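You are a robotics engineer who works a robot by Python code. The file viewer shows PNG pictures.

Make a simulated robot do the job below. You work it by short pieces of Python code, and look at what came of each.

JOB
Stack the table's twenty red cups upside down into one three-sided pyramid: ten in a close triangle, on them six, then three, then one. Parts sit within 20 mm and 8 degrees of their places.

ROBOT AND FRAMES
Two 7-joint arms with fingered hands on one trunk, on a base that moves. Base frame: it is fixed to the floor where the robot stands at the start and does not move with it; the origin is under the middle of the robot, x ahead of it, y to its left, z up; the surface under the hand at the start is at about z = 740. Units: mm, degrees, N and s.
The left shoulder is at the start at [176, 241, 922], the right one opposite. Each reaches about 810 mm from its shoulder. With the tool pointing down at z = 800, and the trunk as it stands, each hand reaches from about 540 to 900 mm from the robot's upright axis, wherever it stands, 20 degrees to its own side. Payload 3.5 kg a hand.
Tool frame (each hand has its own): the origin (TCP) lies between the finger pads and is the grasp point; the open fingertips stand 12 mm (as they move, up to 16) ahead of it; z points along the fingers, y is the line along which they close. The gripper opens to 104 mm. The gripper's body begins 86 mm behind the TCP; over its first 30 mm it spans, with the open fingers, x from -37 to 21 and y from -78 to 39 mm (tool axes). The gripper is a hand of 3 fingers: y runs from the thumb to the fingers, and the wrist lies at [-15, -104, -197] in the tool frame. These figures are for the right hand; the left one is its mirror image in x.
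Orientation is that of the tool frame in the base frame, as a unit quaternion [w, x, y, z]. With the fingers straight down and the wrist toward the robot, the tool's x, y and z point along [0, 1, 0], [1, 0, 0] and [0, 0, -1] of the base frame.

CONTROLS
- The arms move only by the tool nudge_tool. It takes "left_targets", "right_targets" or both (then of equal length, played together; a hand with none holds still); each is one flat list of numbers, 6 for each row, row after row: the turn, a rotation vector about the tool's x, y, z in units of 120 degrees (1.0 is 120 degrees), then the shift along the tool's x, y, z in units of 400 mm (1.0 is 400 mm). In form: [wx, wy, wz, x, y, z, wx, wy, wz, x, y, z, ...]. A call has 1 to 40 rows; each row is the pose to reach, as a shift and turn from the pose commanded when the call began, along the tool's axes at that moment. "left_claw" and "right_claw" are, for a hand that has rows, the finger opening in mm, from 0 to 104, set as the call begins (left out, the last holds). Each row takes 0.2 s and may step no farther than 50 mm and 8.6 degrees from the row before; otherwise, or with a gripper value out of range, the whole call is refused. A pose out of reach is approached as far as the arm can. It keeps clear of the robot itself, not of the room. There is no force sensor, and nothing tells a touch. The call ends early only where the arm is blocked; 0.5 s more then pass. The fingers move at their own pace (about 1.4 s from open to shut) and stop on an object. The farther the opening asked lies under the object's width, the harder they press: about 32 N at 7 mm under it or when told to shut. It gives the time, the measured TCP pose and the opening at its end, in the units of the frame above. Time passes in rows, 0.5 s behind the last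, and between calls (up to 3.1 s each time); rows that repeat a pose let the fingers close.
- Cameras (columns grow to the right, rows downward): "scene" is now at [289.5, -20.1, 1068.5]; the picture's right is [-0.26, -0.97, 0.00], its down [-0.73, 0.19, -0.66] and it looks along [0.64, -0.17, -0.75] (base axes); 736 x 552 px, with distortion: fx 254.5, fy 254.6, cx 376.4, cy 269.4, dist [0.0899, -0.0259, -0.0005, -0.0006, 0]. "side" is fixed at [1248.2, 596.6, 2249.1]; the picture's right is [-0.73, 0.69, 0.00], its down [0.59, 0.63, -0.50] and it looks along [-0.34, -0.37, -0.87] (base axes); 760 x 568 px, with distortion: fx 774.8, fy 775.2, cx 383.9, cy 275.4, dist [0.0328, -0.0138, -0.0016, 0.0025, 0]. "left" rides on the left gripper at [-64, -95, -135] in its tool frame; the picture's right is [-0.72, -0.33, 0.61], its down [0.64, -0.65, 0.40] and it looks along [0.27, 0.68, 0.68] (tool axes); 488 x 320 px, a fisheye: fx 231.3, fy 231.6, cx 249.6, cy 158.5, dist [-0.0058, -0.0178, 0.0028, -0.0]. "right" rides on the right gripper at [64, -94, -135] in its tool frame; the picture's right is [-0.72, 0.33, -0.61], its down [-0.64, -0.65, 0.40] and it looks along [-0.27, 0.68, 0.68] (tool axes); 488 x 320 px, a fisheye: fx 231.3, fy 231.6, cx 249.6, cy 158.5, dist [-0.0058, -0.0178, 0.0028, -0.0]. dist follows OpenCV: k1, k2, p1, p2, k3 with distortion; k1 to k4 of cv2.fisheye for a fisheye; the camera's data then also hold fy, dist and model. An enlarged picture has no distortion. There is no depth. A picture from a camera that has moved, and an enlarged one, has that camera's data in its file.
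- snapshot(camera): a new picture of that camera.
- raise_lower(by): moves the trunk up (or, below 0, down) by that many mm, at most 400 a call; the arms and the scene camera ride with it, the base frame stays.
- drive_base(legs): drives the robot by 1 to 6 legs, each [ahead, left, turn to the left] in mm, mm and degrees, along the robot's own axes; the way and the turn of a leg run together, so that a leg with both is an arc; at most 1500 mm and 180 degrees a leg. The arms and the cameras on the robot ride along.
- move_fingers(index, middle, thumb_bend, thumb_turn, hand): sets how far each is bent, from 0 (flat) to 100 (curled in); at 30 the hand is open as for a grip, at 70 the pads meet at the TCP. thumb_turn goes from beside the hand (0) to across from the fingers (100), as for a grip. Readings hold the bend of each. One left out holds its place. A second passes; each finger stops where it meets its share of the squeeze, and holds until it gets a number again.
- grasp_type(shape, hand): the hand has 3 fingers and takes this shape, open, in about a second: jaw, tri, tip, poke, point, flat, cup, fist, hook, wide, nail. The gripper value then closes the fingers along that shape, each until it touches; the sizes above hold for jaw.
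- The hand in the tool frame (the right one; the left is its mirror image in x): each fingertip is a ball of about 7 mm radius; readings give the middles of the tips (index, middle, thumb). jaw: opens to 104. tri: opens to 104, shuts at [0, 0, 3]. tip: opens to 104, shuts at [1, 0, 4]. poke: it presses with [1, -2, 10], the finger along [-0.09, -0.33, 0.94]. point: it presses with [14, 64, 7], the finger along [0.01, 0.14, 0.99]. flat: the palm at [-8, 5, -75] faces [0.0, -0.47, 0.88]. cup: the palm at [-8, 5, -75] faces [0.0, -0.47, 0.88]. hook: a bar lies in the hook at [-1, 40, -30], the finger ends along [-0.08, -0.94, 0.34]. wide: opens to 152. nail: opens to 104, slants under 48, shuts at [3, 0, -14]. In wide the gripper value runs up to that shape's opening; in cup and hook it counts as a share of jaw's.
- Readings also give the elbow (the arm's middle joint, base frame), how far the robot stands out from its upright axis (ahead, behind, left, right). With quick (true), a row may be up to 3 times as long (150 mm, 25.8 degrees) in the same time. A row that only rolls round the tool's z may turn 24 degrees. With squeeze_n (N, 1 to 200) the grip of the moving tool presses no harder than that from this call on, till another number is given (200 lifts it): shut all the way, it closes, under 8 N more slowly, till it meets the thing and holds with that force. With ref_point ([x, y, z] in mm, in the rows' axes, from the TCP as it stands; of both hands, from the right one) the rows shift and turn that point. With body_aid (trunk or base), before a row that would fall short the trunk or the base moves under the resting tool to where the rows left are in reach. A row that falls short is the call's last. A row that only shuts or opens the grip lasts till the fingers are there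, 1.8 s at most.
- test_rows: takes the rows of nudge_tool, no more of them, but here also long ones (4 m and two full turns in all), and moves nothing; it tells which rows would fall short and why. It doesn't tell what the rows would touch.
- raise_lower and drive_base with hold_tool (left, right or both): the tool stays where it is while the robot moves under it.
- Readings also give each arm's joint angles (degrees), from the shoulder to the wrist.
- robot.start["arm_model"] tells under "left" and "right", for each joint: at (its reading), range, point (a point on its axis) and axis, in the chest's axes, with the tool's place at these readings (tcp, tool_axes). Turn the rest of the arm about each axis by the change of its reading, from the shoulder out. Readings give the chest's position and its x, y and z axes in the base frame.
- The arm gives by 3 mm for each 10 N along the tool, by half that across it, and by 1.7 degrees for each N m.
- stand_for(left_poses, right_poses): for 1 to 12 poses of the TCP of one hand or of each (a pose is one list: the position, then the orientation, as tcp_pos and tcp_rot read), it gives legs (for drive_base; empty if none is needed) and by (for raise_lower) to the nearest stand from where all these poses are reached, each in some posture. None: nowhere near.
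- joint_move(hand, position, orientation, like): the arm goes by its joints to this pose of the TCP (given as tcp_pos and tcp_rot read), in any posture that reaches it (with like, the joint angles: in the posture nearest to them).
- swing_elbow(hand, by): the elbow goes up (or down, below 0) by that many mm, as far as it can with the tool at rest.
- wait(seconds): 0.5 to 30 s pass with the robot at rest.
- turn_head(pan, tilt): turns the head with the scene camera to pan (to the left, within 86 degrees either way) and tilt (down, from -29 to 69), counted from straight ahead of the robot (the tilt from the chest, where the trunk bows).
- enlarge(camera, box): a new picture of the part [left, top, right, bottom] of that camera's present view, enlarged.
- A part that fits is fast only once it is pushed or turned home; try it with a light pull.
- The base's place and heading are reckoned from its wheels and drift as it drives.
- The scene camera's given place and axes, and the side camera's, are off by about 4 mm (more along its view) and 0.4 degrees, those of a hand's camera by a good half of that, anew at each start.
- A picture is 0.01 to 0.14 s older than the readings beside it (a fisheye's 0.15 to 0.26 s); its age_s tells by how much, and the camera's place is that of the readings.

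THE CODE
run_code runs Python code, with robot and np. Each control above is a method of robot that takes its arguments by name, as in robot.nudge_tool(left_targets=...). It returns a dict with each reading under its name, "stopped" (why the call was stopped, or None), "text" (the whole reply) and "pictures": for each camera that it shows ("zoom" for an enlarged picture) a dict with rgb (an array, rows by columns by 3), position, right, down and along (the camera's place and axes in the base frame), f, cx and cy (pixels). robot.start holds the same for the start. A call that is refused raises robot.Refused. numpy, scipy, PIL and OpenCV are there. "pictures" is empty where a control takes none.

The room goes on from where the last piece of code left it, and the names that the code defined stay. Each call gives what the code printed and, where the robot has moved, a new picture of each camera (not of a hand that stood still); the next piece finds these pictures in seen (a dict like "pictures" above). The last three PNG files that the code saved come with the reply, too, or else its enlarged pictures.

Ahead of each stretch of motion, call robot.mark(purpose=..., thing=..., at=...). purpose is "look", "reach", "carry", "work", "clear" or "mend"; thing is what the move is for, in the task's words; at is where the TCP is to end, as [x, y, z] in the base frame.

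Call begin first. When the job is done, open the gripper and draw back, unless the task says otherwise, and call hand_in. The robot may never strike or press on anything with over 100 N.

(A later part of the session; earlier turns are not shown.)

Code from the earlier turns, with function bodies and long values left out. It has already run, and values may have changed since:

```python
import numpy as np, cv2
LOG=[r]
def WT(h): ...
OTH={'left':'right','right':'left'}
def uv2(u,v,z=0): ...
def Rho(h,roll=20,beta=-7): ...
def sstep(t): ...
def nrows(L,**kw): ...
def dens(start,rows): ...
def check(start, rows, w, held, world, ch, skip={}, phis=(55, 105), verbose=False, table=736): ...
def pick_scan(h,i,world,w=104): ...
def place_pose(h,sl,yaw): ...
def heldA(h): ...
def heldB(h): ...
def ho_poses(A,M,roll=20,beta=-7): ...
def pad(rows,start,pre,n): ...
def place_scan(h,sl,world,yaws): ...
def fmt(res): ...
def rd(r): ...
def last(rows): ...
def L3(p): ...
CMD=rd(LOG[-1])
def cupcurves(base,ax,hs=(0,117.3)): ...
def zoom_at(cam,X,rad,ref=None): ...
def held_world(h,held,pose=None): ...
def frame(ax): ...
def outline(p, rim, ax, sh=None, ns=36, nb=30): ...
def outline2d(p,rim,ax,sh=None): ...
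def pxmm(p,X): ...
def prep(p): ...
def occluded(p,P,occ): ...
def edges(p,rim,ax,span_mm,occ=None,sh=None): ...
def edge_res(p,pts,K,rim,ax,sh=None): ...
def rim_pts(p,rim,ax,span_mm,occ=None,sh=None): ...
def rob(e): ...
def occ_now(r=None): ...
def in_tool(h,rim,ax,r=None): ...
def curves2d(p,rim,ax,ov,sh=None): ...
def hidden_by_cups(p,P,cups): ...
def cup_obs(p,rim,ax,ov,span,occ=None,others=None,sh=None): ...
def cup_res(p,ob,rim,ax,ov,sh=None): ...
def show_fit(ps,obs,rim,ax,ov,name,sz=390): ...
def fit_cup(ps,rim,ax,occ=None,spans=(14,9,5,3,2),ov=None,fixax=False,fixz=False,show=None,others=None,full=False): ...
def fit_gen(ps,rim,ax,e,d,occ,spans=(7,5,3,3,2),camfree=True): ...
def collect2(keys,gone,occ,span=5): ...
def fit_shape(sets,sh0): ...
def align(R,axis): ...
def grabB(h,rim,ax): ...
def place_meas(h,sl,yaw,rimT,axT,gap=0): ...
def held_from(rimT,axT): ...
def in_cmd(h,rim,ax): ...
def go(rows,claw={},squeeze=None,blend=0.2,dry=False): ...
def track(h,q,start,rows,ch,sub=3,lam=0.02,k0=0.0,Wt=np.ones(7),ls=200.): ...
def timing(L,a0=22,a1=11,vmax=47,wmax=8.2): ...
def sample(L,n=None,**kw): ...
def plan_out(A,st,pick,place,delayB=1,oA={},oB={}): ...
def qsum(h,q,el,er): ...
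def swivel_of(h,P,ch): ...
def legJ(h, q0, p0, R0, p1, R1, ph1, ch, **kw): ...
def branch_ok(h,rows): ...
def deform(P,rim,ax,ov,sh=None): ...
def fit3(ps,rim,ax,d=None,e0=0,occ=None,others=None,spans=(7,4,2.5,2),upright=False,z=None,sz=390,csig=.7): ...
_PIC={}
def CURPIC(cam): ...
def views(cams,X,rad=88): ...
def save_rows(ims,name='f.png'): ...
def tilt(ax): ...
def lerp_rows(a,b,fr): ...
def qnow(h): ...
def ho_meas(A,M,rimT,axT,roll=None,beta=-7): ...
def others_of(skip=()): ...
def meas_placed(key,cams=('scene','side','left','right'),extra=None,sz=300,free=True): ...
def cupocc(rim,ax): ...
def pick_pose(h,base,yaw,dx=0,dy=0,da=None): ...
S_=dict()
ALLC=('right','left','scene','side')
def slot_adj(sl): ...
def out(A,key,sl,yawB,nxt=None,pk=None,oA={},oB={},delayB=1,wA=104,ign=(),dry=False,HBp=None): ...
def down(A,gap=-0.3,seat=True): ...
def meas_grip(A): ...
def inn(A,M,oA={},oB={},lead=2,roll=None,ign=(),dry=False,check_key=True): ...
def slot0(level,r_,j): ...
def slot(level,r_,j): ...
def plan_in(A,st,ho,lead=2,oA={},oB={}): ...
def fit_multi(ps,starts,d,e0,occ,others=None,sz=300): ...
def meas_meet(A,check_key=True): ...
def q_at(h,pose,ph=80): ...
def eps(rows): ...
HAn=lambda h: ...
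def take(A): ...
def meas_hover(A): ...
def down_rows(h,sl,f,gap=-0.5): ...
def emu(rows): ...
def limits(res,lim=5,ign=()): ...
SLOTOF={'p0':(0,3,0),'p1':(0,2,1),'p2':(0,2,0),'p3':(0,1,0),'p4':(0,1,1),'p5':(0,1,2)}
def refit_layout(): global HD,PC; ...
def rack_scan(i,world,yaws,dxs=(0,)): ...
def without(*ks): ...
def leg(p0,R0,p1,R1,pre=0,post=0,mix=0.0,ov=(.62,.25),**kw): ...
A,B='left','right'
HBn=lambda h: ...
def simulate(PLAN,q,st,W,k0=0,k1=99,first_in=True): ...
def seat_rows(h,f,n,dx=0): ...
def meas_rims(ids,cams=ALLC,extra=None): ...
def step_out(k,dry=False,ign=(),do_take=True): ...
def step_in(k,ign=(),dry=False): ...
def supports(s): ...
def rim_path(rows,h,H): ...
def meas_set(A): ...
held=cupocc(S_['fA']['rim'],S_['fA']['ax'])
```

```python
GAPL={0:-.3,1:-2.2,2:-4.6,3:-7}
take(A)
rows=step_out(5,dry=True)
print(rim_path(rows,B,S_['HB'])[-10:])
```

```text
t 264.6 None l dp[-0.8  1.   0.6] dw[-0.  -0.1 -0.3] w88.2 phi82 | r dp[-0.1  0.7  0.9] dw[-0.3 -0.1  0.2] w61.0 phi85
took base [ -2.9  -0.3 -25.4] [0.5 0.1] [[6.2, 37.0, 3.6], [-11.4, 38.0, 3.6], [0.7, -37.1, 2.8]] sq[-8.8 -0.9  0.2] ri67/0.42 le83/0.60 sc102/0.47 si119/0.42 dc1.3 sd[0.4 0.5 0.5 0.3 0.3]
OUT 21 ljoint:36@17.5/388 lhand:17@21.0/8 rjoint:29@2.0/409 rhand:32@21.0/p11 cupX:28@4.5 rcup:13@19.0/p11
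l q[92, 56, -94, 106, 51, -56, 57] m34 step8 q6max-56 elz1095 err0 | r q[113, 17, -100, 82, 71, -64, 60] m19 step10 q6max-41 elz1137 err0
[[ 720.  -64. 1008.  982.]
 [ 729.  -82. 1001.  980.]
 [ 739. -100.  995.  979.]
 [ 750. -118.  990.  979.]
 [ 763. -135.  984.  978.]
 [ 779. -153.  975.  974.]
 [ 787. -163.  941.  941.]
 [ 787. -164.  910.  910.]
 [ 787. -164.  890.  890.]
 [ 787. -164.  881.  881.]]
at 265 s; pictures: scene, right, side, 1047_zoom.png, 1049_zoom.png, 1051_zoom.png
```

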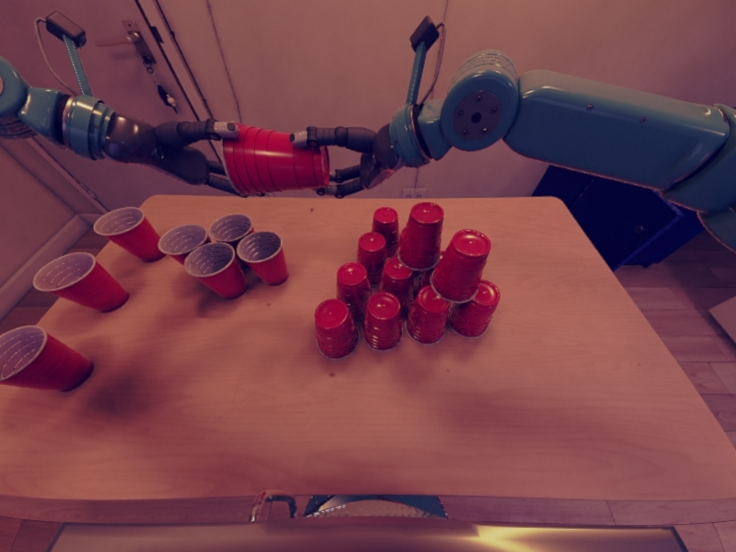

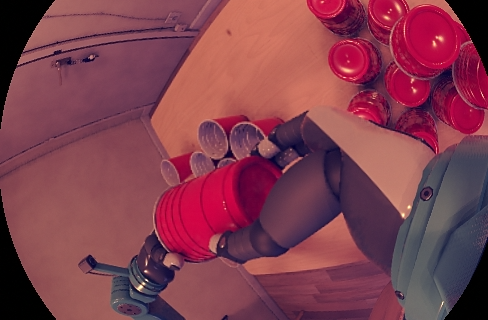

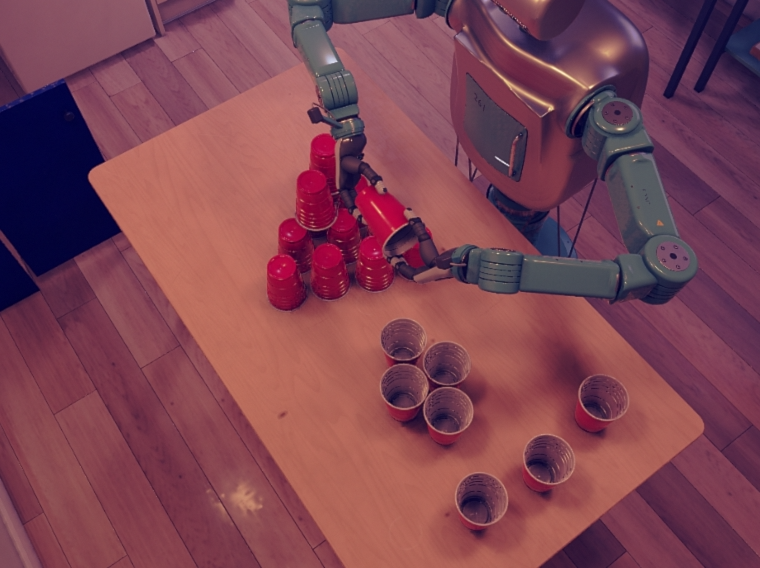

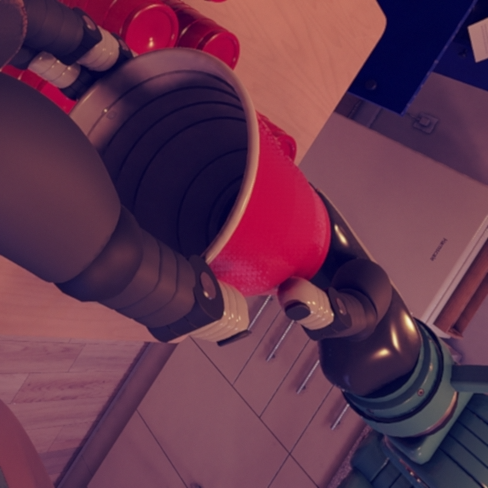

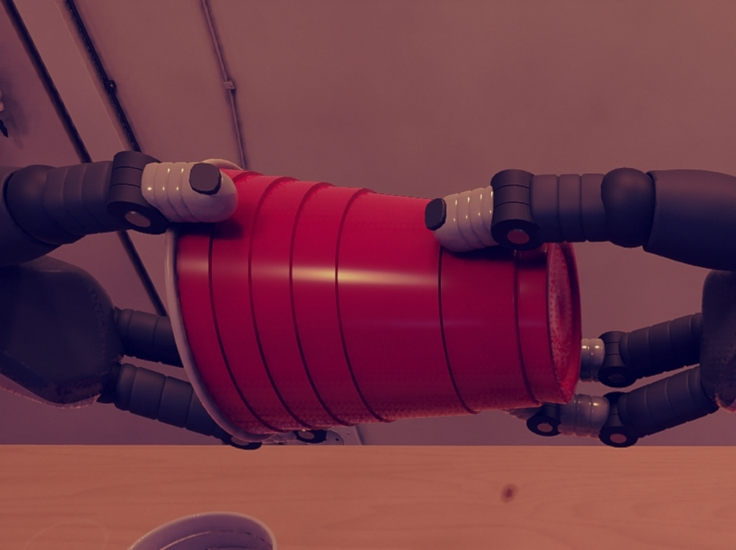

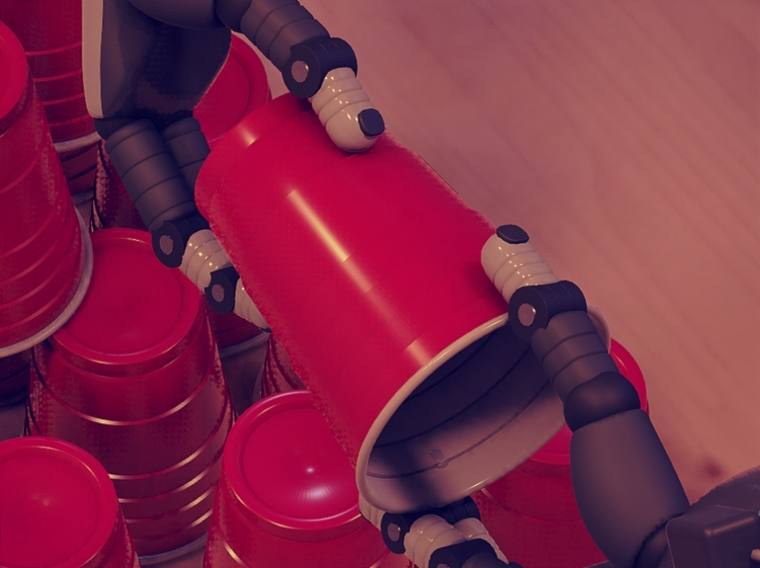

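```python
step_out(5,do_take=False)
```

```text
OUT 21 ljoint:36@17.5/388 lhand:17@21.0/8 rjoint:29@2.0/409 rhand:32@21.0/p11 cupX:28@4.5 rcup:13@19.0/p11
l q[92, 56, -94, 106, 51, -56, 57] m34 step8 q6max-56 elz1095 err0 | r q[113, 17, -100, 82, 71, -64, 60] m19 step10 q6max-41 elz1137 err0
t 270.0 None l dp[-0.8  0.7 -0.2] dw[0.  0.2 0.2] w101.4 phi94 | r dp[-1.4  1.6 -1.3] dw[0.2 0.2 0.1] w58.4 phi103
hover [-1.2  1.3 22.8] [-0.2 -0.3] inhand [-0.9 -0.9 92.4] sq[-6.1 -0.2  0.2] ri74/0.26 sc105/0.32 si80/0.27 dc0.3 sd[0.5 0.5 0.7 0.5 0.4]
pick [ -0.3  -1.9 -10.4] [ -1.6   0.1 117.1] [0.1 0.2] le101/0.26 sc93/0.29 si46/0.26 dc0.4 sd[0.5 0.4 0.7 0.3 0.2]
at 270 s; pictures: scene, right, left, side, f.png
```

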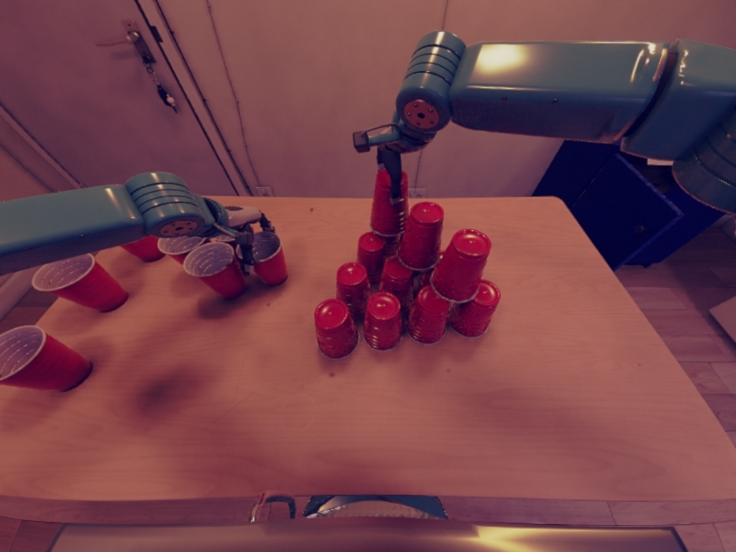

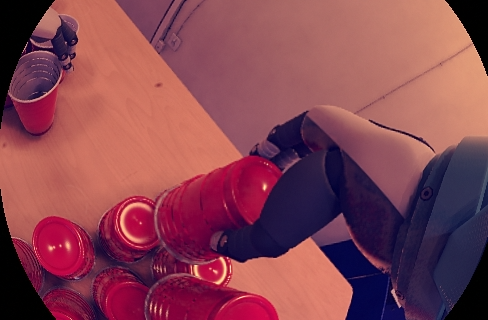

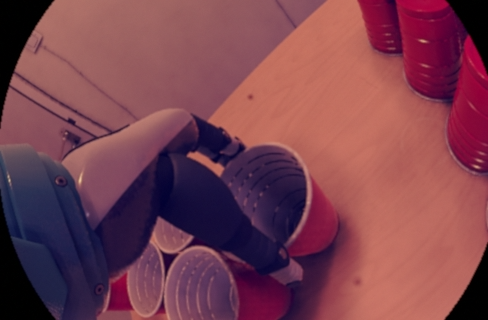

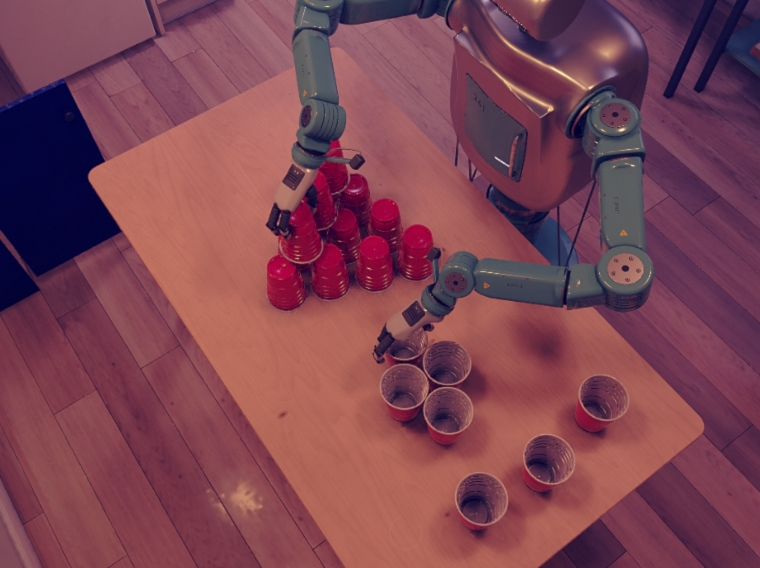

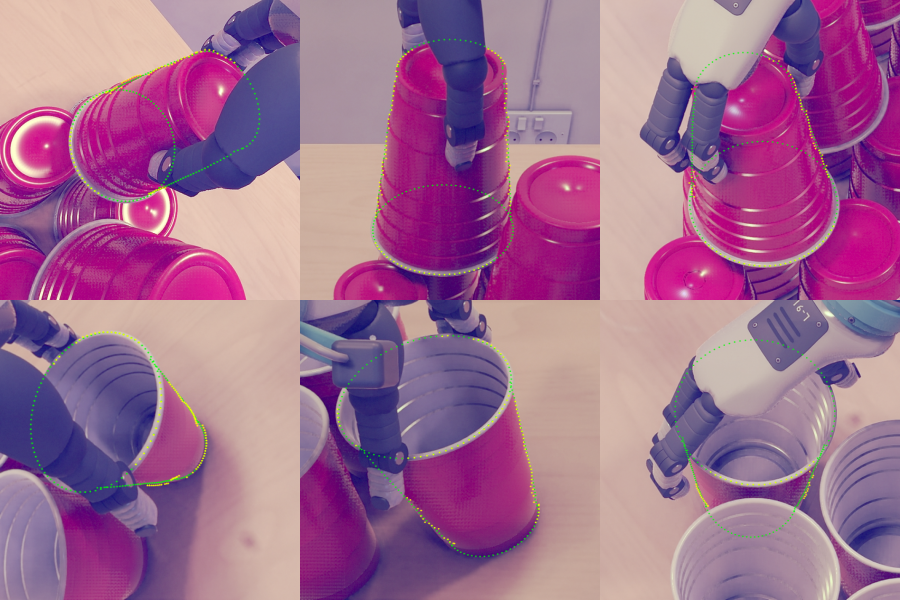

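```python
down(A,gap=GAPL[1])
f=meas_set(A)
rows=step_in(5,dry=True)
```

```text
t 271.5 None l dp[-0.7  0.6 -0.6] dw[0.  0.3 0.2] w91.2 phi94 | r dp[-0.7 -0.8  1.5] dw[-0.1  0.3 -0.1] w58.0 phi102
grip [  0.1  -1.9 -10.9] [0.2 0.6] [[-7.2, 57.3, 2.5], [11.2, 45.5, 4.5], [0.1, -55.3, 2.8]] sq[-2.2 -0.1  0.2] le104/0.24 sc94/0.33 si38/0.21 dc0.8 sd[0.5 0.4 0.7 0.3 0.3]
set [ 0.4 -1.2  0.8] [ 0.2 -0.1] inhand [-2.2 -0.6 91.1] sq[-6.4 -0.4  0.3] ri71/0.26 sc101/0.32 si85/0.19 dc0.8 sd[0.5 0.5 0.7 0.4 0.4]
IN 21 ljoint:36@4.0/387 lhand:17@0.5/8 rjoint:32@21.0/413 rhand:21@0.5/p11 cupX:26@17.5 lcup:11@3.0/5
l q[97, 67, -76, 103, 128, -57, 107] m32 step7 q6max-55 elz1097 err0 | r q[103, 29, -83, 101, 95, -42, 151] m21 step10 q6max-42 elz1137 err0
at 271 s; pictures: scene, right, left, side, g.png
```

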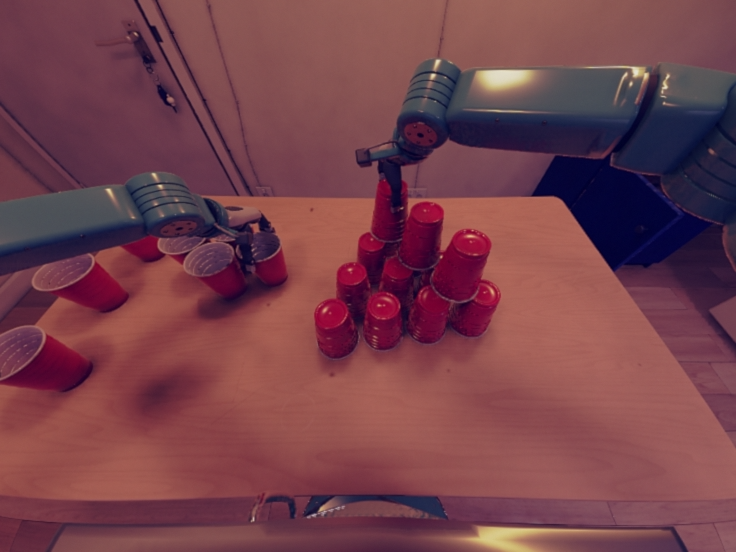

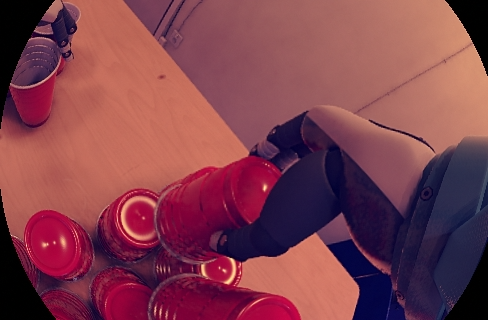

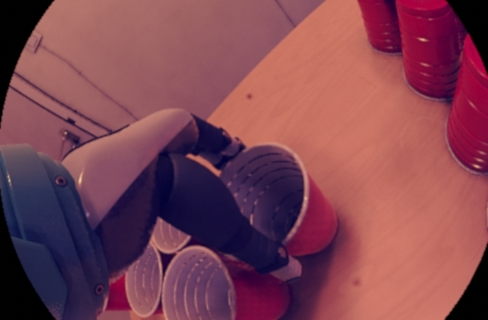

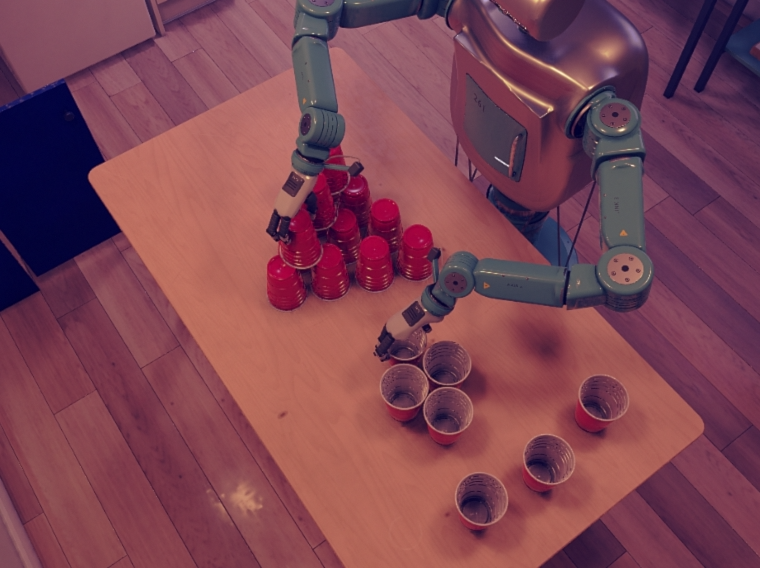

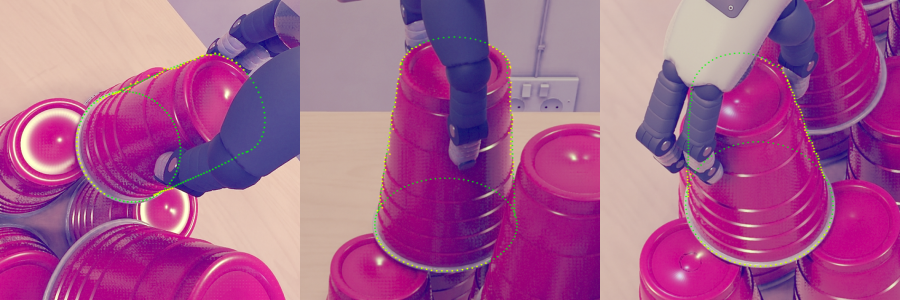

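```python
step_in(5)
```

```text
IN 21 ljoint:36@4.0/387 lhand:17@0.5/8 rjoint:32@21.0/413 rhand:21@0.5/p11 cupX:26@17.5 lcup:11@3.0/5
l q[97, 67, -76, 103, 128, -57, 107] m32 step7 q6max-55 elz1097 err0 | r q[103, 29, -83, 101, 95, -42, 151] m21 step10 q6max-42 elz1137 err0
t 276.9 None l dp[-2.  -0.3 -1. ] dw[ 0.1  0.2 -0.2] w91.4 phi81 | r dp[-2.5 -0.8 -1.6] dw[-0.3  0.  -0.2] w81.8 phi86
meet [  2.3  -2.9 -11.3] [-2.7 -0.8] Bcorr [-6.9  1.1  0.5] sq[-11.3  -0.2   0. ] ri62/0.41 le91/0.68 sc110/0.72 si121/0.36 dc1.6 sd[0.4 0.5 0.5 0.3 0.3]
placed p12 [-1.1  0.6  1.9] [-0.7  0.1] ri112/0.56 le85/0.25 sc90/0.33 si125/0.40 dc1.8 sd[0.4 0.4 0.5 0.2 0.3]
at 277 s; pictures: scene, right, left, side, g.png
```

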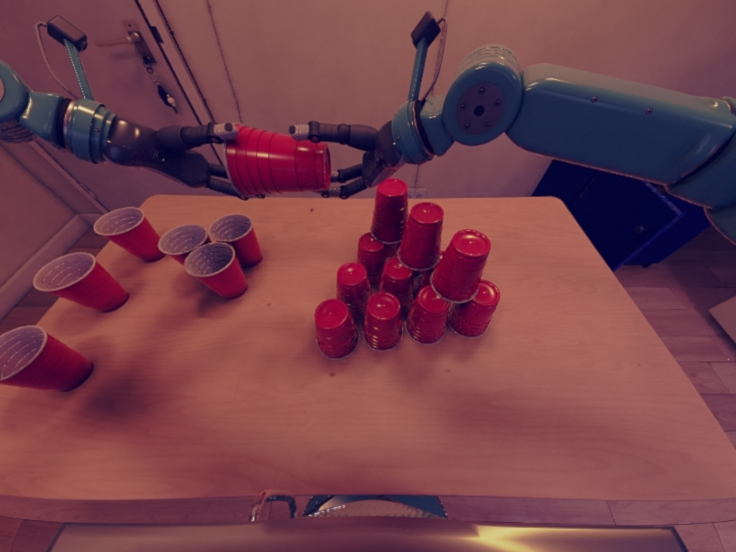

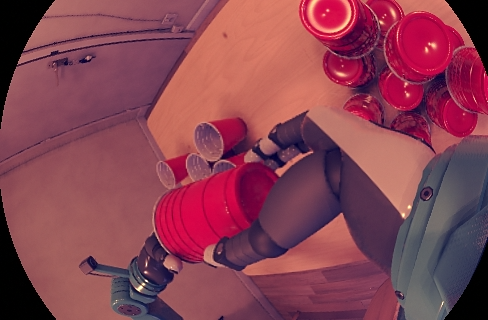

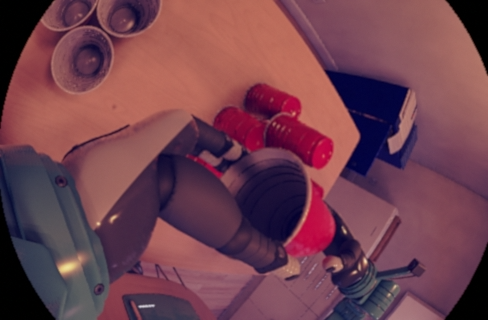

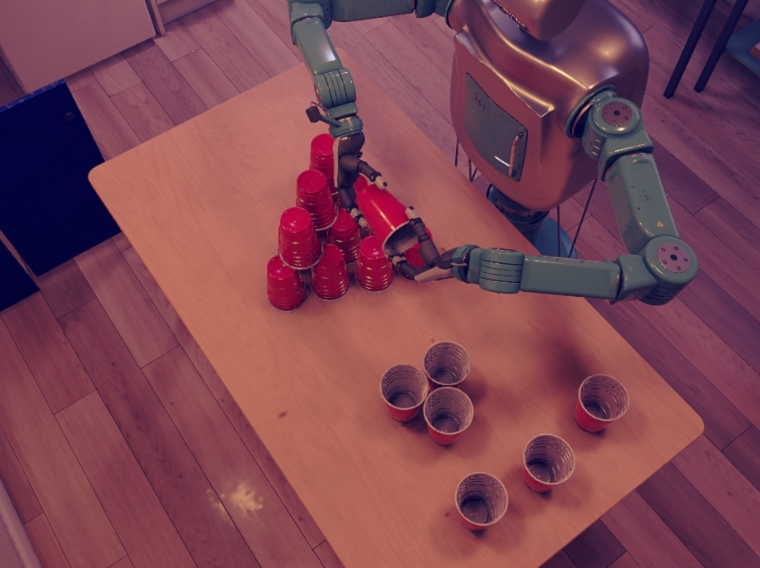

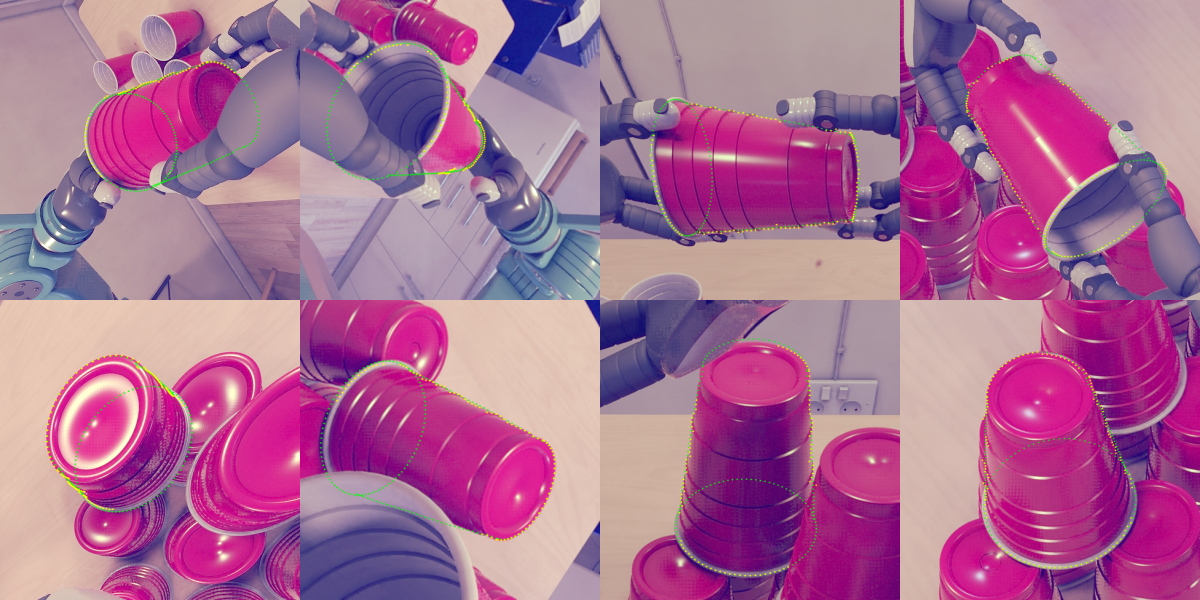

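```python
take(A)
rows=step_out(6,dry=True)
print(rim_path(rows,B,S_['HB'])[-10:])
```

```text
t 278.3 None l dp[-1.7 -0.2 -0.7] dw[ 0.1  0.1 -0.2] w91.3 phi82 | r dp[ 1.  -1.1  1. ] dw[-0.   0.2  0. ] w62.0 phi88
took base [ -1.7  -0.1 -25.6] [-0.4 -0.1] [[5.9, 37.3, 4.7], [-10.8, 37.1, 4.0], [0.3, -39.2, 3.1]] sq[-10.9  -0.8   0.3] ri67/0.48 le90/0.41 sc98/0.61 si119/0.34 dc1.1 sd[0.4 0.5 0.5 0.3 0.3]
OUT 22 ljoint:38@7.0/461 lhand:21@22.0/8 rjoint:17@22.0/310 rhand:28@22.0/p11 cupX:30@4.0 rcup:12@20.0/p11
l q[86, 68, -86, 87, 71, -45, 23] m35 step6 q6max-45 elz1095 err0 | r q[116, 35, -97, 127, 65, -72, 77] m13 step10 q6max-37 elz1144 err0
[[ 623.  -76. 1005.  980.]
 [ 621.  -93.  999.  979.]
 [ 620. -110.  994.  978.]
 [ 620. -127.  989.  978.]
 [ 620. -144.  983.  977.]
 [ 621. -161.  974.  974.]
 [ 616. -170.  940.  940.]
 [ 616. -170.  910.  910.]
 [ 616. -170.  890.  890.]
 [ 616. -170.  881.  881.]]
at 278 s; pictures: scene, right, side, 1099_zoom.png, 1101_zoom.png, 1103_zoom.png
```

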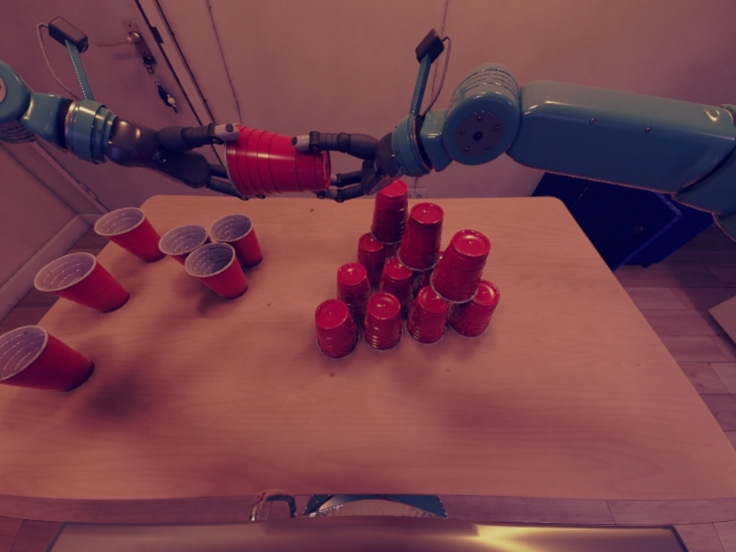

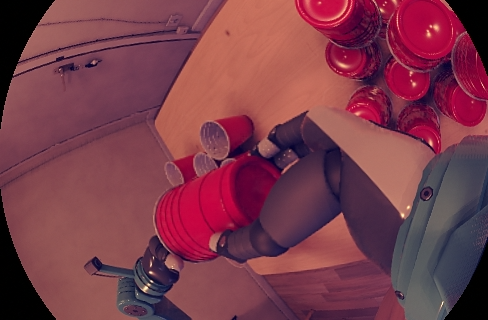

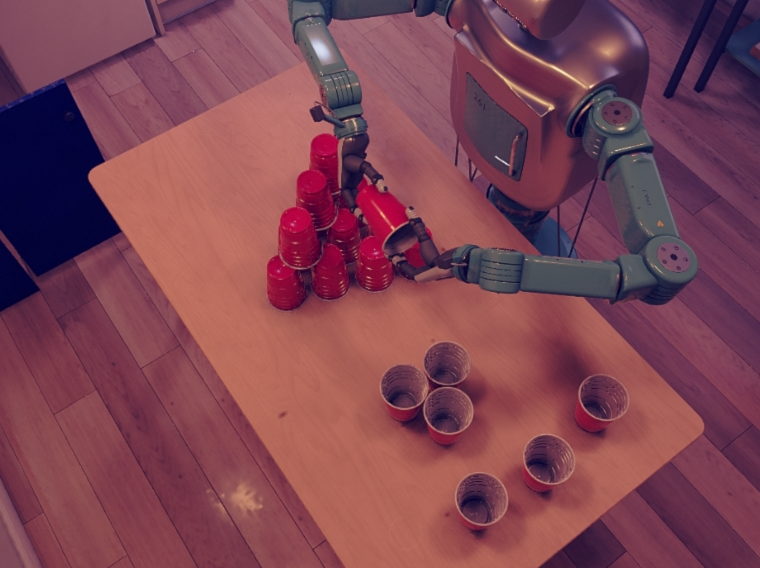

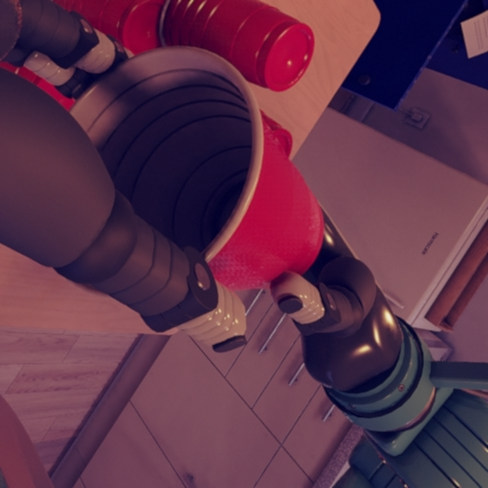

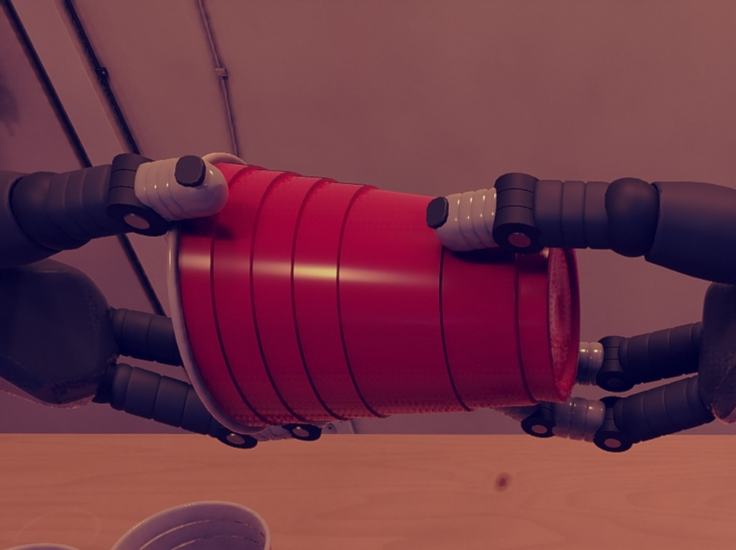

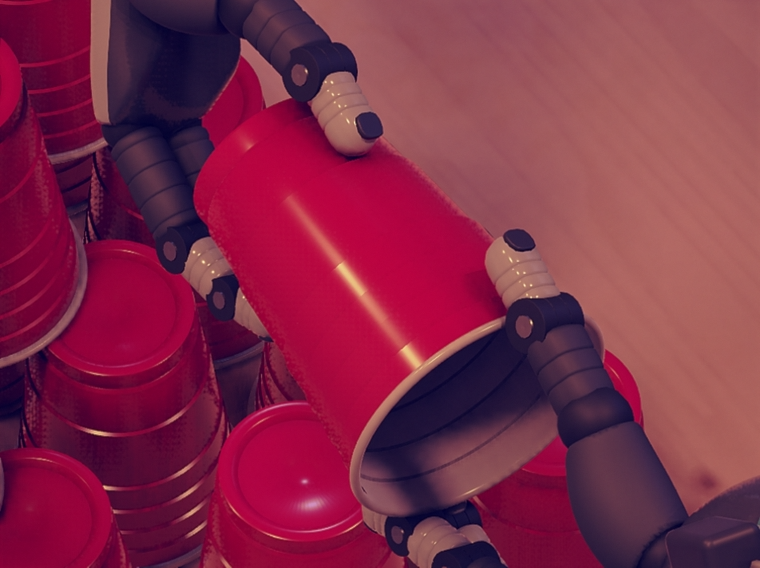

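```python
step_out(6,do_take=False)
```

```text
OUT 22 ljoint:38@7.0/461 lhand:21@22.0/8 rjoint:17@22.0/310 rhand:28@22.0/p11 cupX:30@4.0 rcup:12@20.0/p11
l q[86, 68, -86, 87, 71, -45, 23] m35 step6 q6max-45 elz1095 err0 | r q[116, 35, -97, 127, 65, -72, 77] m13 step10 q6max-37 elz1144 err0
t 287.9 None l dp[-0.8 -0.3  0.8] dw[-0.   0.   0.2] w97.2 phi95 | r dp[ 0.5  0.1 -0.6] dw[ 0.1  0.1 -0. ] w57.9 phi100
hover [ 1.7  2.6 21.8] [2.2 2.6] inhand [-0.4  1.9 93.4] sq[-8.7  0.1  0. ] ri70/0.48 sc60/0.29 si85/0.16 dc0.6 sd[0.5 0.5 0.8 0.5 0.5]
pick [ -0.   -0.2 -10.7] [  0.1  -0.1 117.6] [-0.4 -1.1] le46/0.31 sc47/0.20 si57/0.33 dc0.6 sd[0.5 0.4 0.6 0.4 0.4]
at 288 s; pictures: scene, right, left, side, f.png
```

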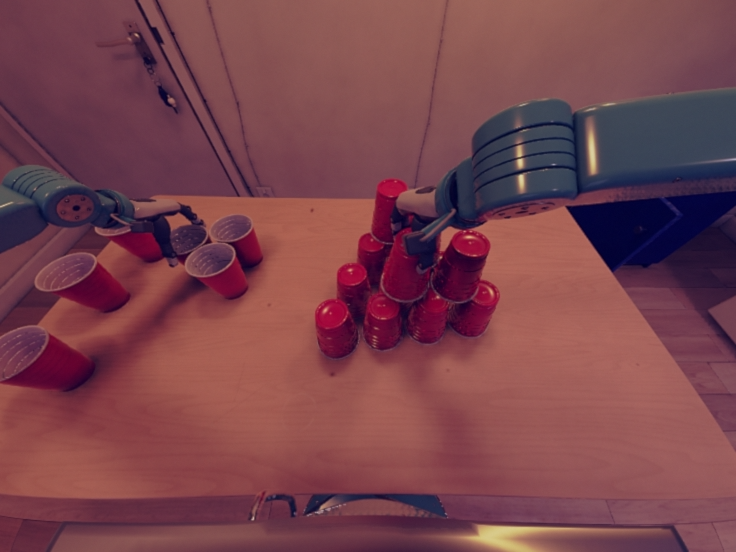

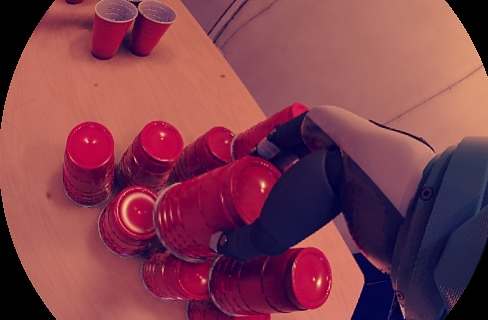

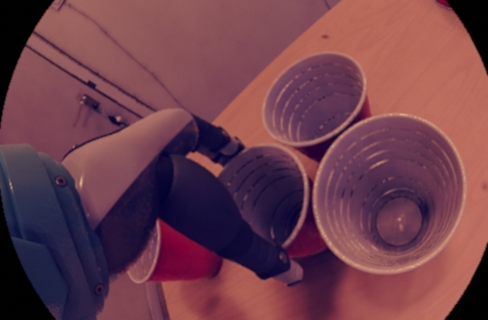

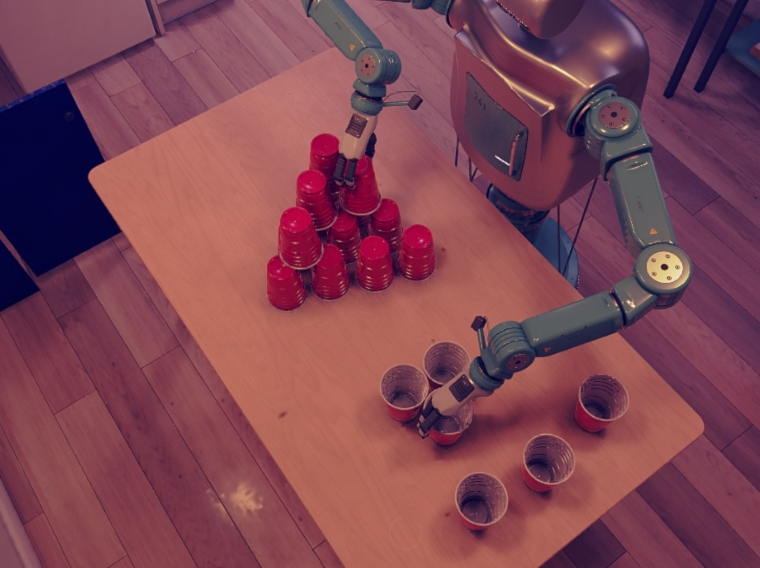

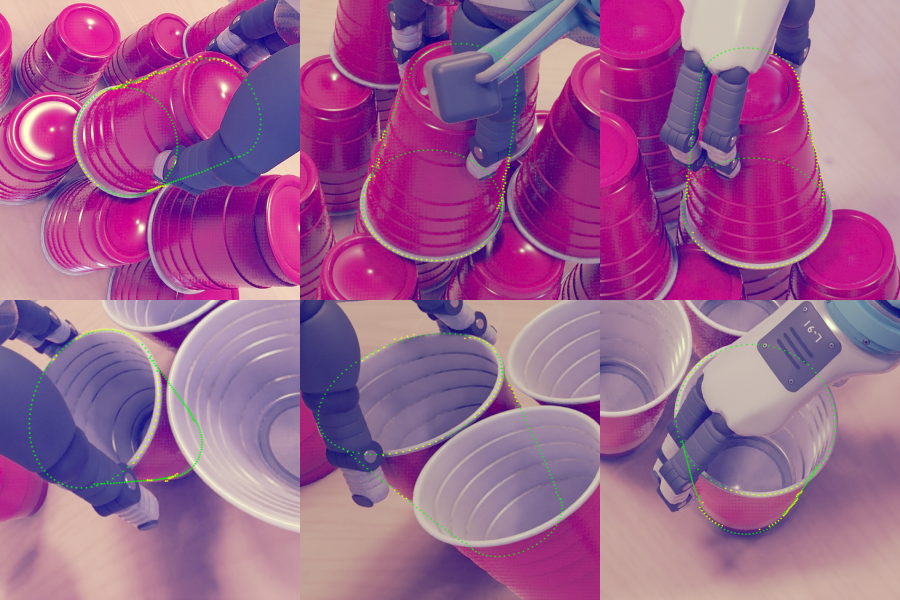

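```python
_PIC.clear()
HB=S_['HB']; p_,R_=CMD[B]; rim=p_+R_@HB[0]; ax=R_@HB[1]; sl=S_['sl']
vs=views(ALLC,rim-ax*55)
for sp in [(3,2,1.5),(5,3,2),(9,5,3,2)]:
    f=fit3(vs,rim+[1.5,2,0],ax,R_[:,1],-7,occ_now(),others_of(),spans=sp,sz=500)
    t=in_cmd(B,f['rim'],f['ax']); print(sp,f['rim']-sl,f['ax'][:2]*57.3,'rim',t[0],'base',t[0]-t[1]*117.2,f['info'])
    if sp==(3,2,1.5): f1=f
save_rows([f1['im'],f['im']]); print(LOG[-1]['right_fingertips'])
```

```text
(3, 2, 1.5) [ 1.2  2.7 23.6] [0.9 1.3] rim [-0.2  1.4 91.7] base [ -1.5  -0.9 -25.5] sq[-7.  -0.6 -0. ] ri51/0.20 sc60/0.17 si82/0.20 dc0.6 sd[0.5 0.5 0.8 0.5 0.6]
(5, 3, 2) [ 1.3  2.9 23.6] [1.2 2.1] rim [ 0.   1.6 91.7] base [ -2.6  -1.7 -25.5] sq[-7.  -0.6  0.1] ri63/0.29 sc59/0.18 si81/0.16 dc0.6 sd[0.5 0.5 0.8 0.5 0.5]
(9, 5, 3, 2) [ 1.5  2.6 22.5] [1.6 1.7] rim [-0.4  1.6 92.8] base [ -2.2  -2.3 -24.4] sq[-8.2 -0.  -0. ] ri61/0.36 sc60/0.23 si83/0.18 dc0.5 sd[0.5 0.5 0.9 0.5 0.5]
[[5.9, 35.7, 4.4], [-11.8, 36.2, 4.1], [0.3, -38.3, 2.6]]
at 288 s; pictures: f.png
```

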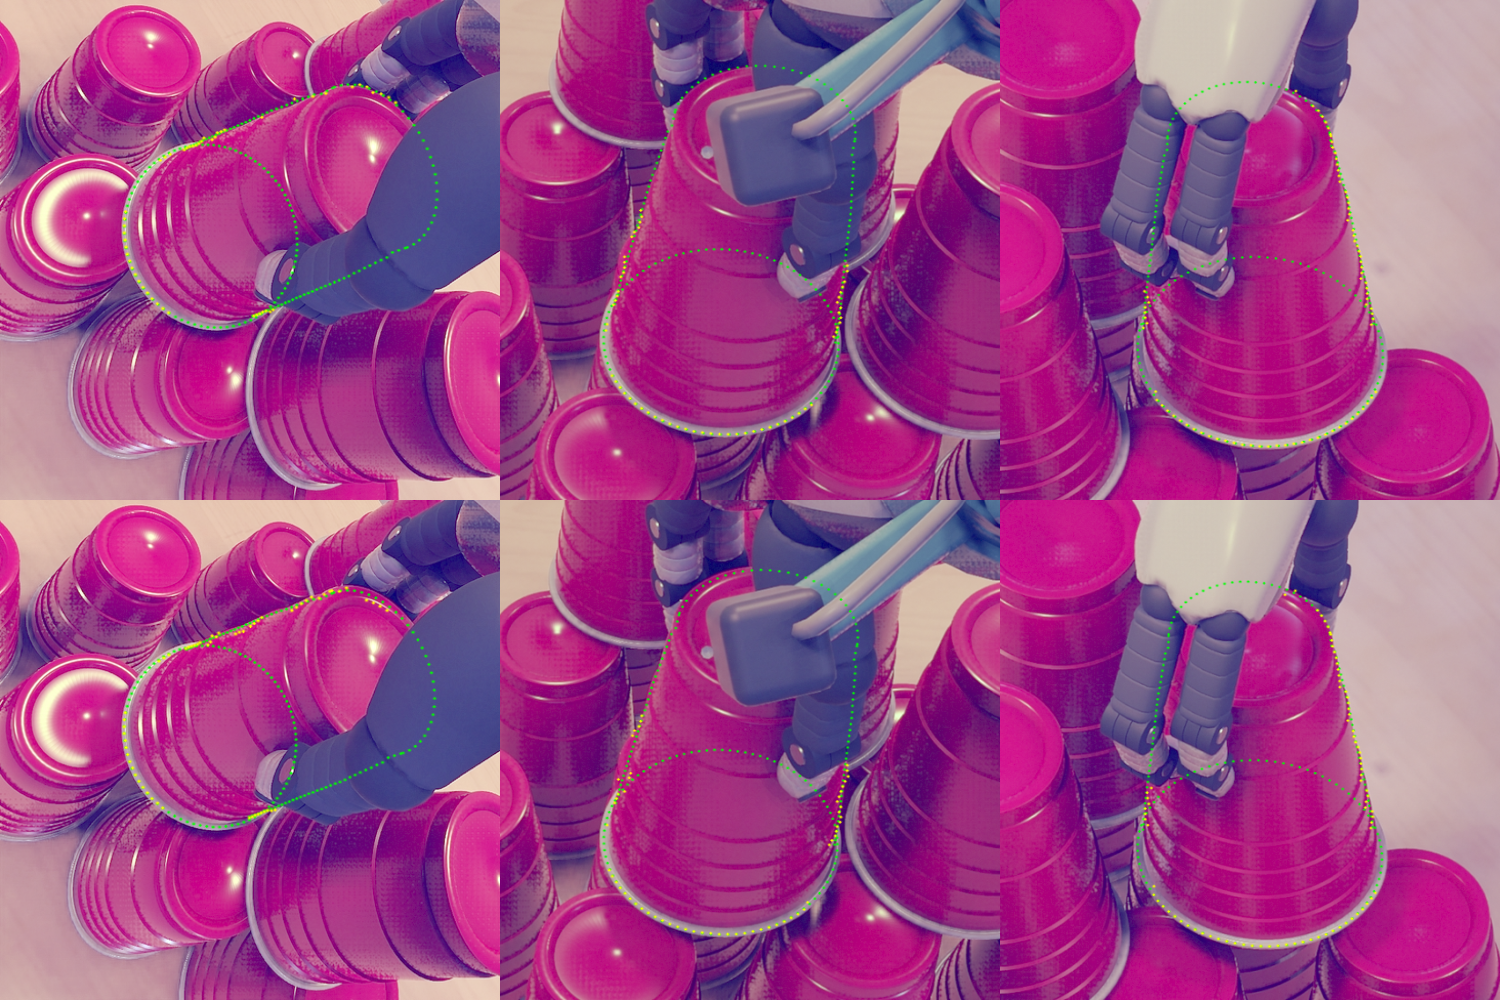

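```python
def refine_hover(A,sz=300):
    B=OTH[A]; HB=S_['HB']; p_,R_=CMD[B]; f=S_['fB']; sl=S_['sl']
    base=p_+R_@(HB[0]-HB[1]*117.2); ax=f['rim']-base; ax/=np.linalg.norm(ax); rim=base+ax*117.2; rim=(rim+f['rim'])/2
    g=fit3(views(ALLC,p_+R_@HB[0]-R_@HB[1]*55),rim,ax,R_[:,1],-7,occ_now(),others_of(),spans=(3,2,1.5),sz=sz)
    t=in_cmd(B,g['rim'],g['ax']); print('refined',g['rim']-sl,g['ax'][:2]*57.3,'rim',t[0],'base',t[0]-t[1]*117.2,g['info'])
    S_['fB']=g; save_rows([g['im']]+S_['ims'][1:])
S_['fB']=f1; S_['sl']=S_['sl']+[-.3,.7,0]
down(A,gap=GAPL[1])
f=meas_set(A)
rows=step_in(6,dry=True)
```

```text
t 289.5 None l dp[-1.   0.1  0.4] dw[-0.1  0.1  0.3] w86.5 phi95 | r dp[0.3 0.1 1.7] dw[-0.1 -0.3 -0. ] w56.1 phi100
grip [  0.6  -0.1 -10.9] [-1.1  0.1] [[-5.7, 52.7, 4.0], [11.2, 47.4, 3.7], [-0.2, -53.0, 2.7]] sq[-1.4 -0.2  0.7] le45/0.20 sc48/0.15 si60/0.23 dc0.4 sd[0.5 0.4 0.7 0.4 0.4]
set [-0.1  0.6  0.3] [0.4 0.3] inhand [ 0.3  1.5 90.9] sq[-8.3 -0.5 -0.4] ri66/0.57 sc55/0.26 si78/0.19 dc0.7 sd[0.5 0.5 0.9 0.5 0.5]
IN 21 ljoint:35@11.5/488 lhand:21@0.5/8 rjoint:17@0.5/313 rhand:19@0.5/p11 cupX:26@18.0 lcup:9@3.0/8
l q[95, 66, -73, 102, 127, -58, 108] m27 step8 q6max-44 elz1096 err0 | r q[103, 29, -84, 103, 93, -40, 154] m17 step9 q6max-40 elz1138 err0
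at 289 s; pictures: scene, right, left, side, g.png
```

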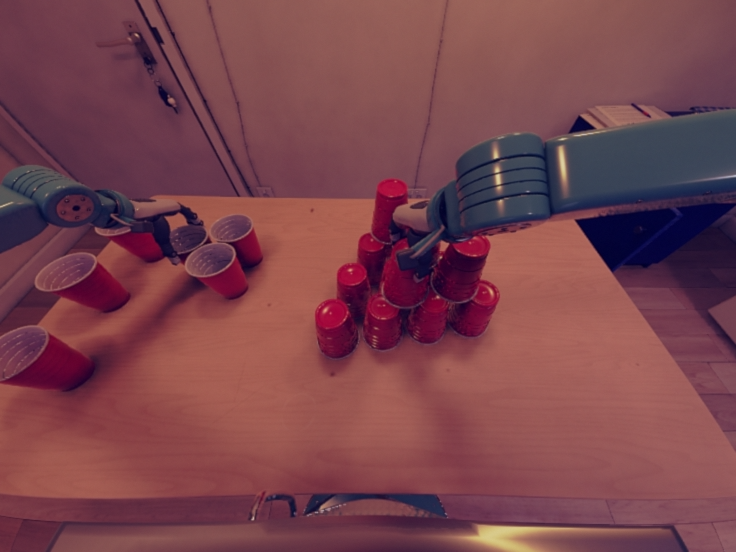

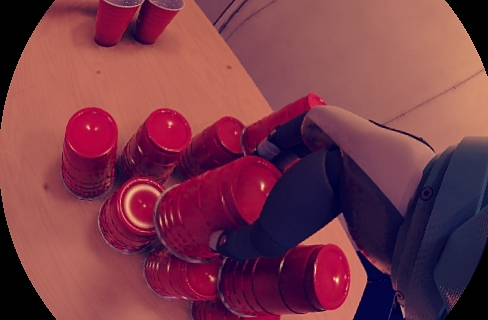

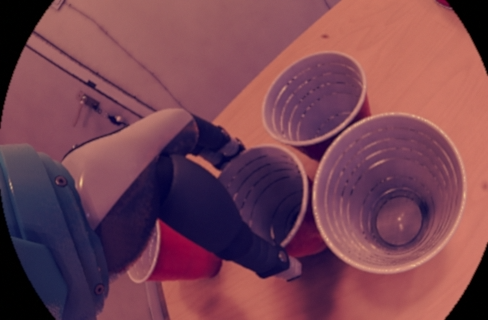

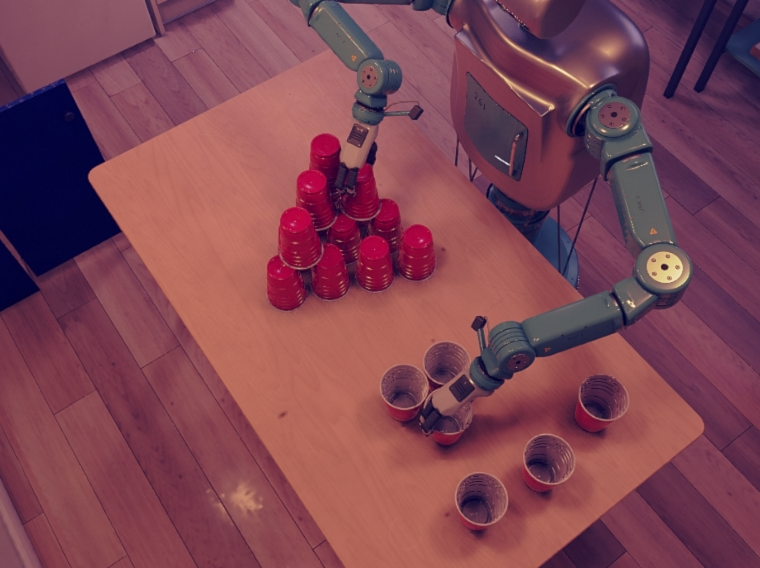

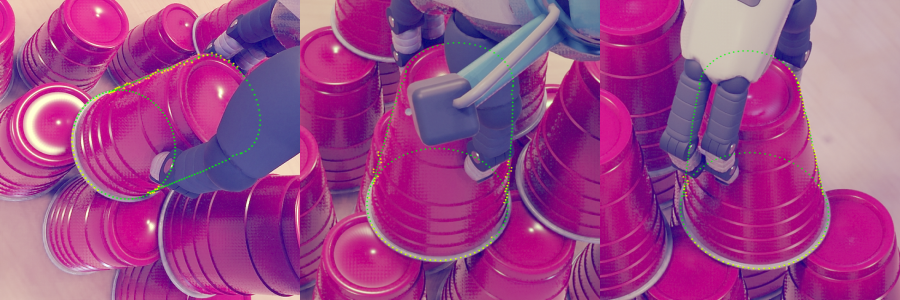

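```python
step_in(6)
```

```text
IN 21 ljoint:35@11.5/488 lhand:21@0.5/8 rjoint:17@0.5/313 rhand:19@0.5/p11 cupX:26@18.0 lcup:9@3.0/8
l q[95, 66, -73, 102, 127, -58, 108] m27 step8 q6max-44 elz1096 err0 | r q[103, 29, -84, 103, 93, -40, 154] m17 step9 q6max-40 elz1138 err0
t 295.2 None l dp[-0.7  0.3 -0.8] dw[ 0.1  0.3 -0.1] w86.1 phi80 | r dp[-1.  -0.7  1.4] dw[-0.  -0.2 -0.1] w80.2 phi88
meet [  0.8  -0.3 -11.7] [ 0.9 -0.3] Bcorr [2.9 0.9 1.2] sq[-8.8 -0.6 -0.2] ri56/0.53 le105/0.38 sc101/0.44 si131/0.35 dc1.4 sd[0.4 0.4 0.5 0.3 0.3]
placed p13 [2.4 1.3 3.1] [ 4.8 -1. ] ri17/0.21 le0/0.00 sc123/0.52 si15/0.20 dc0.3 sd[0.6 0.4 1.  0.7 0.8]
at 295 s; pictures: scene, right, left, side, g.png
```

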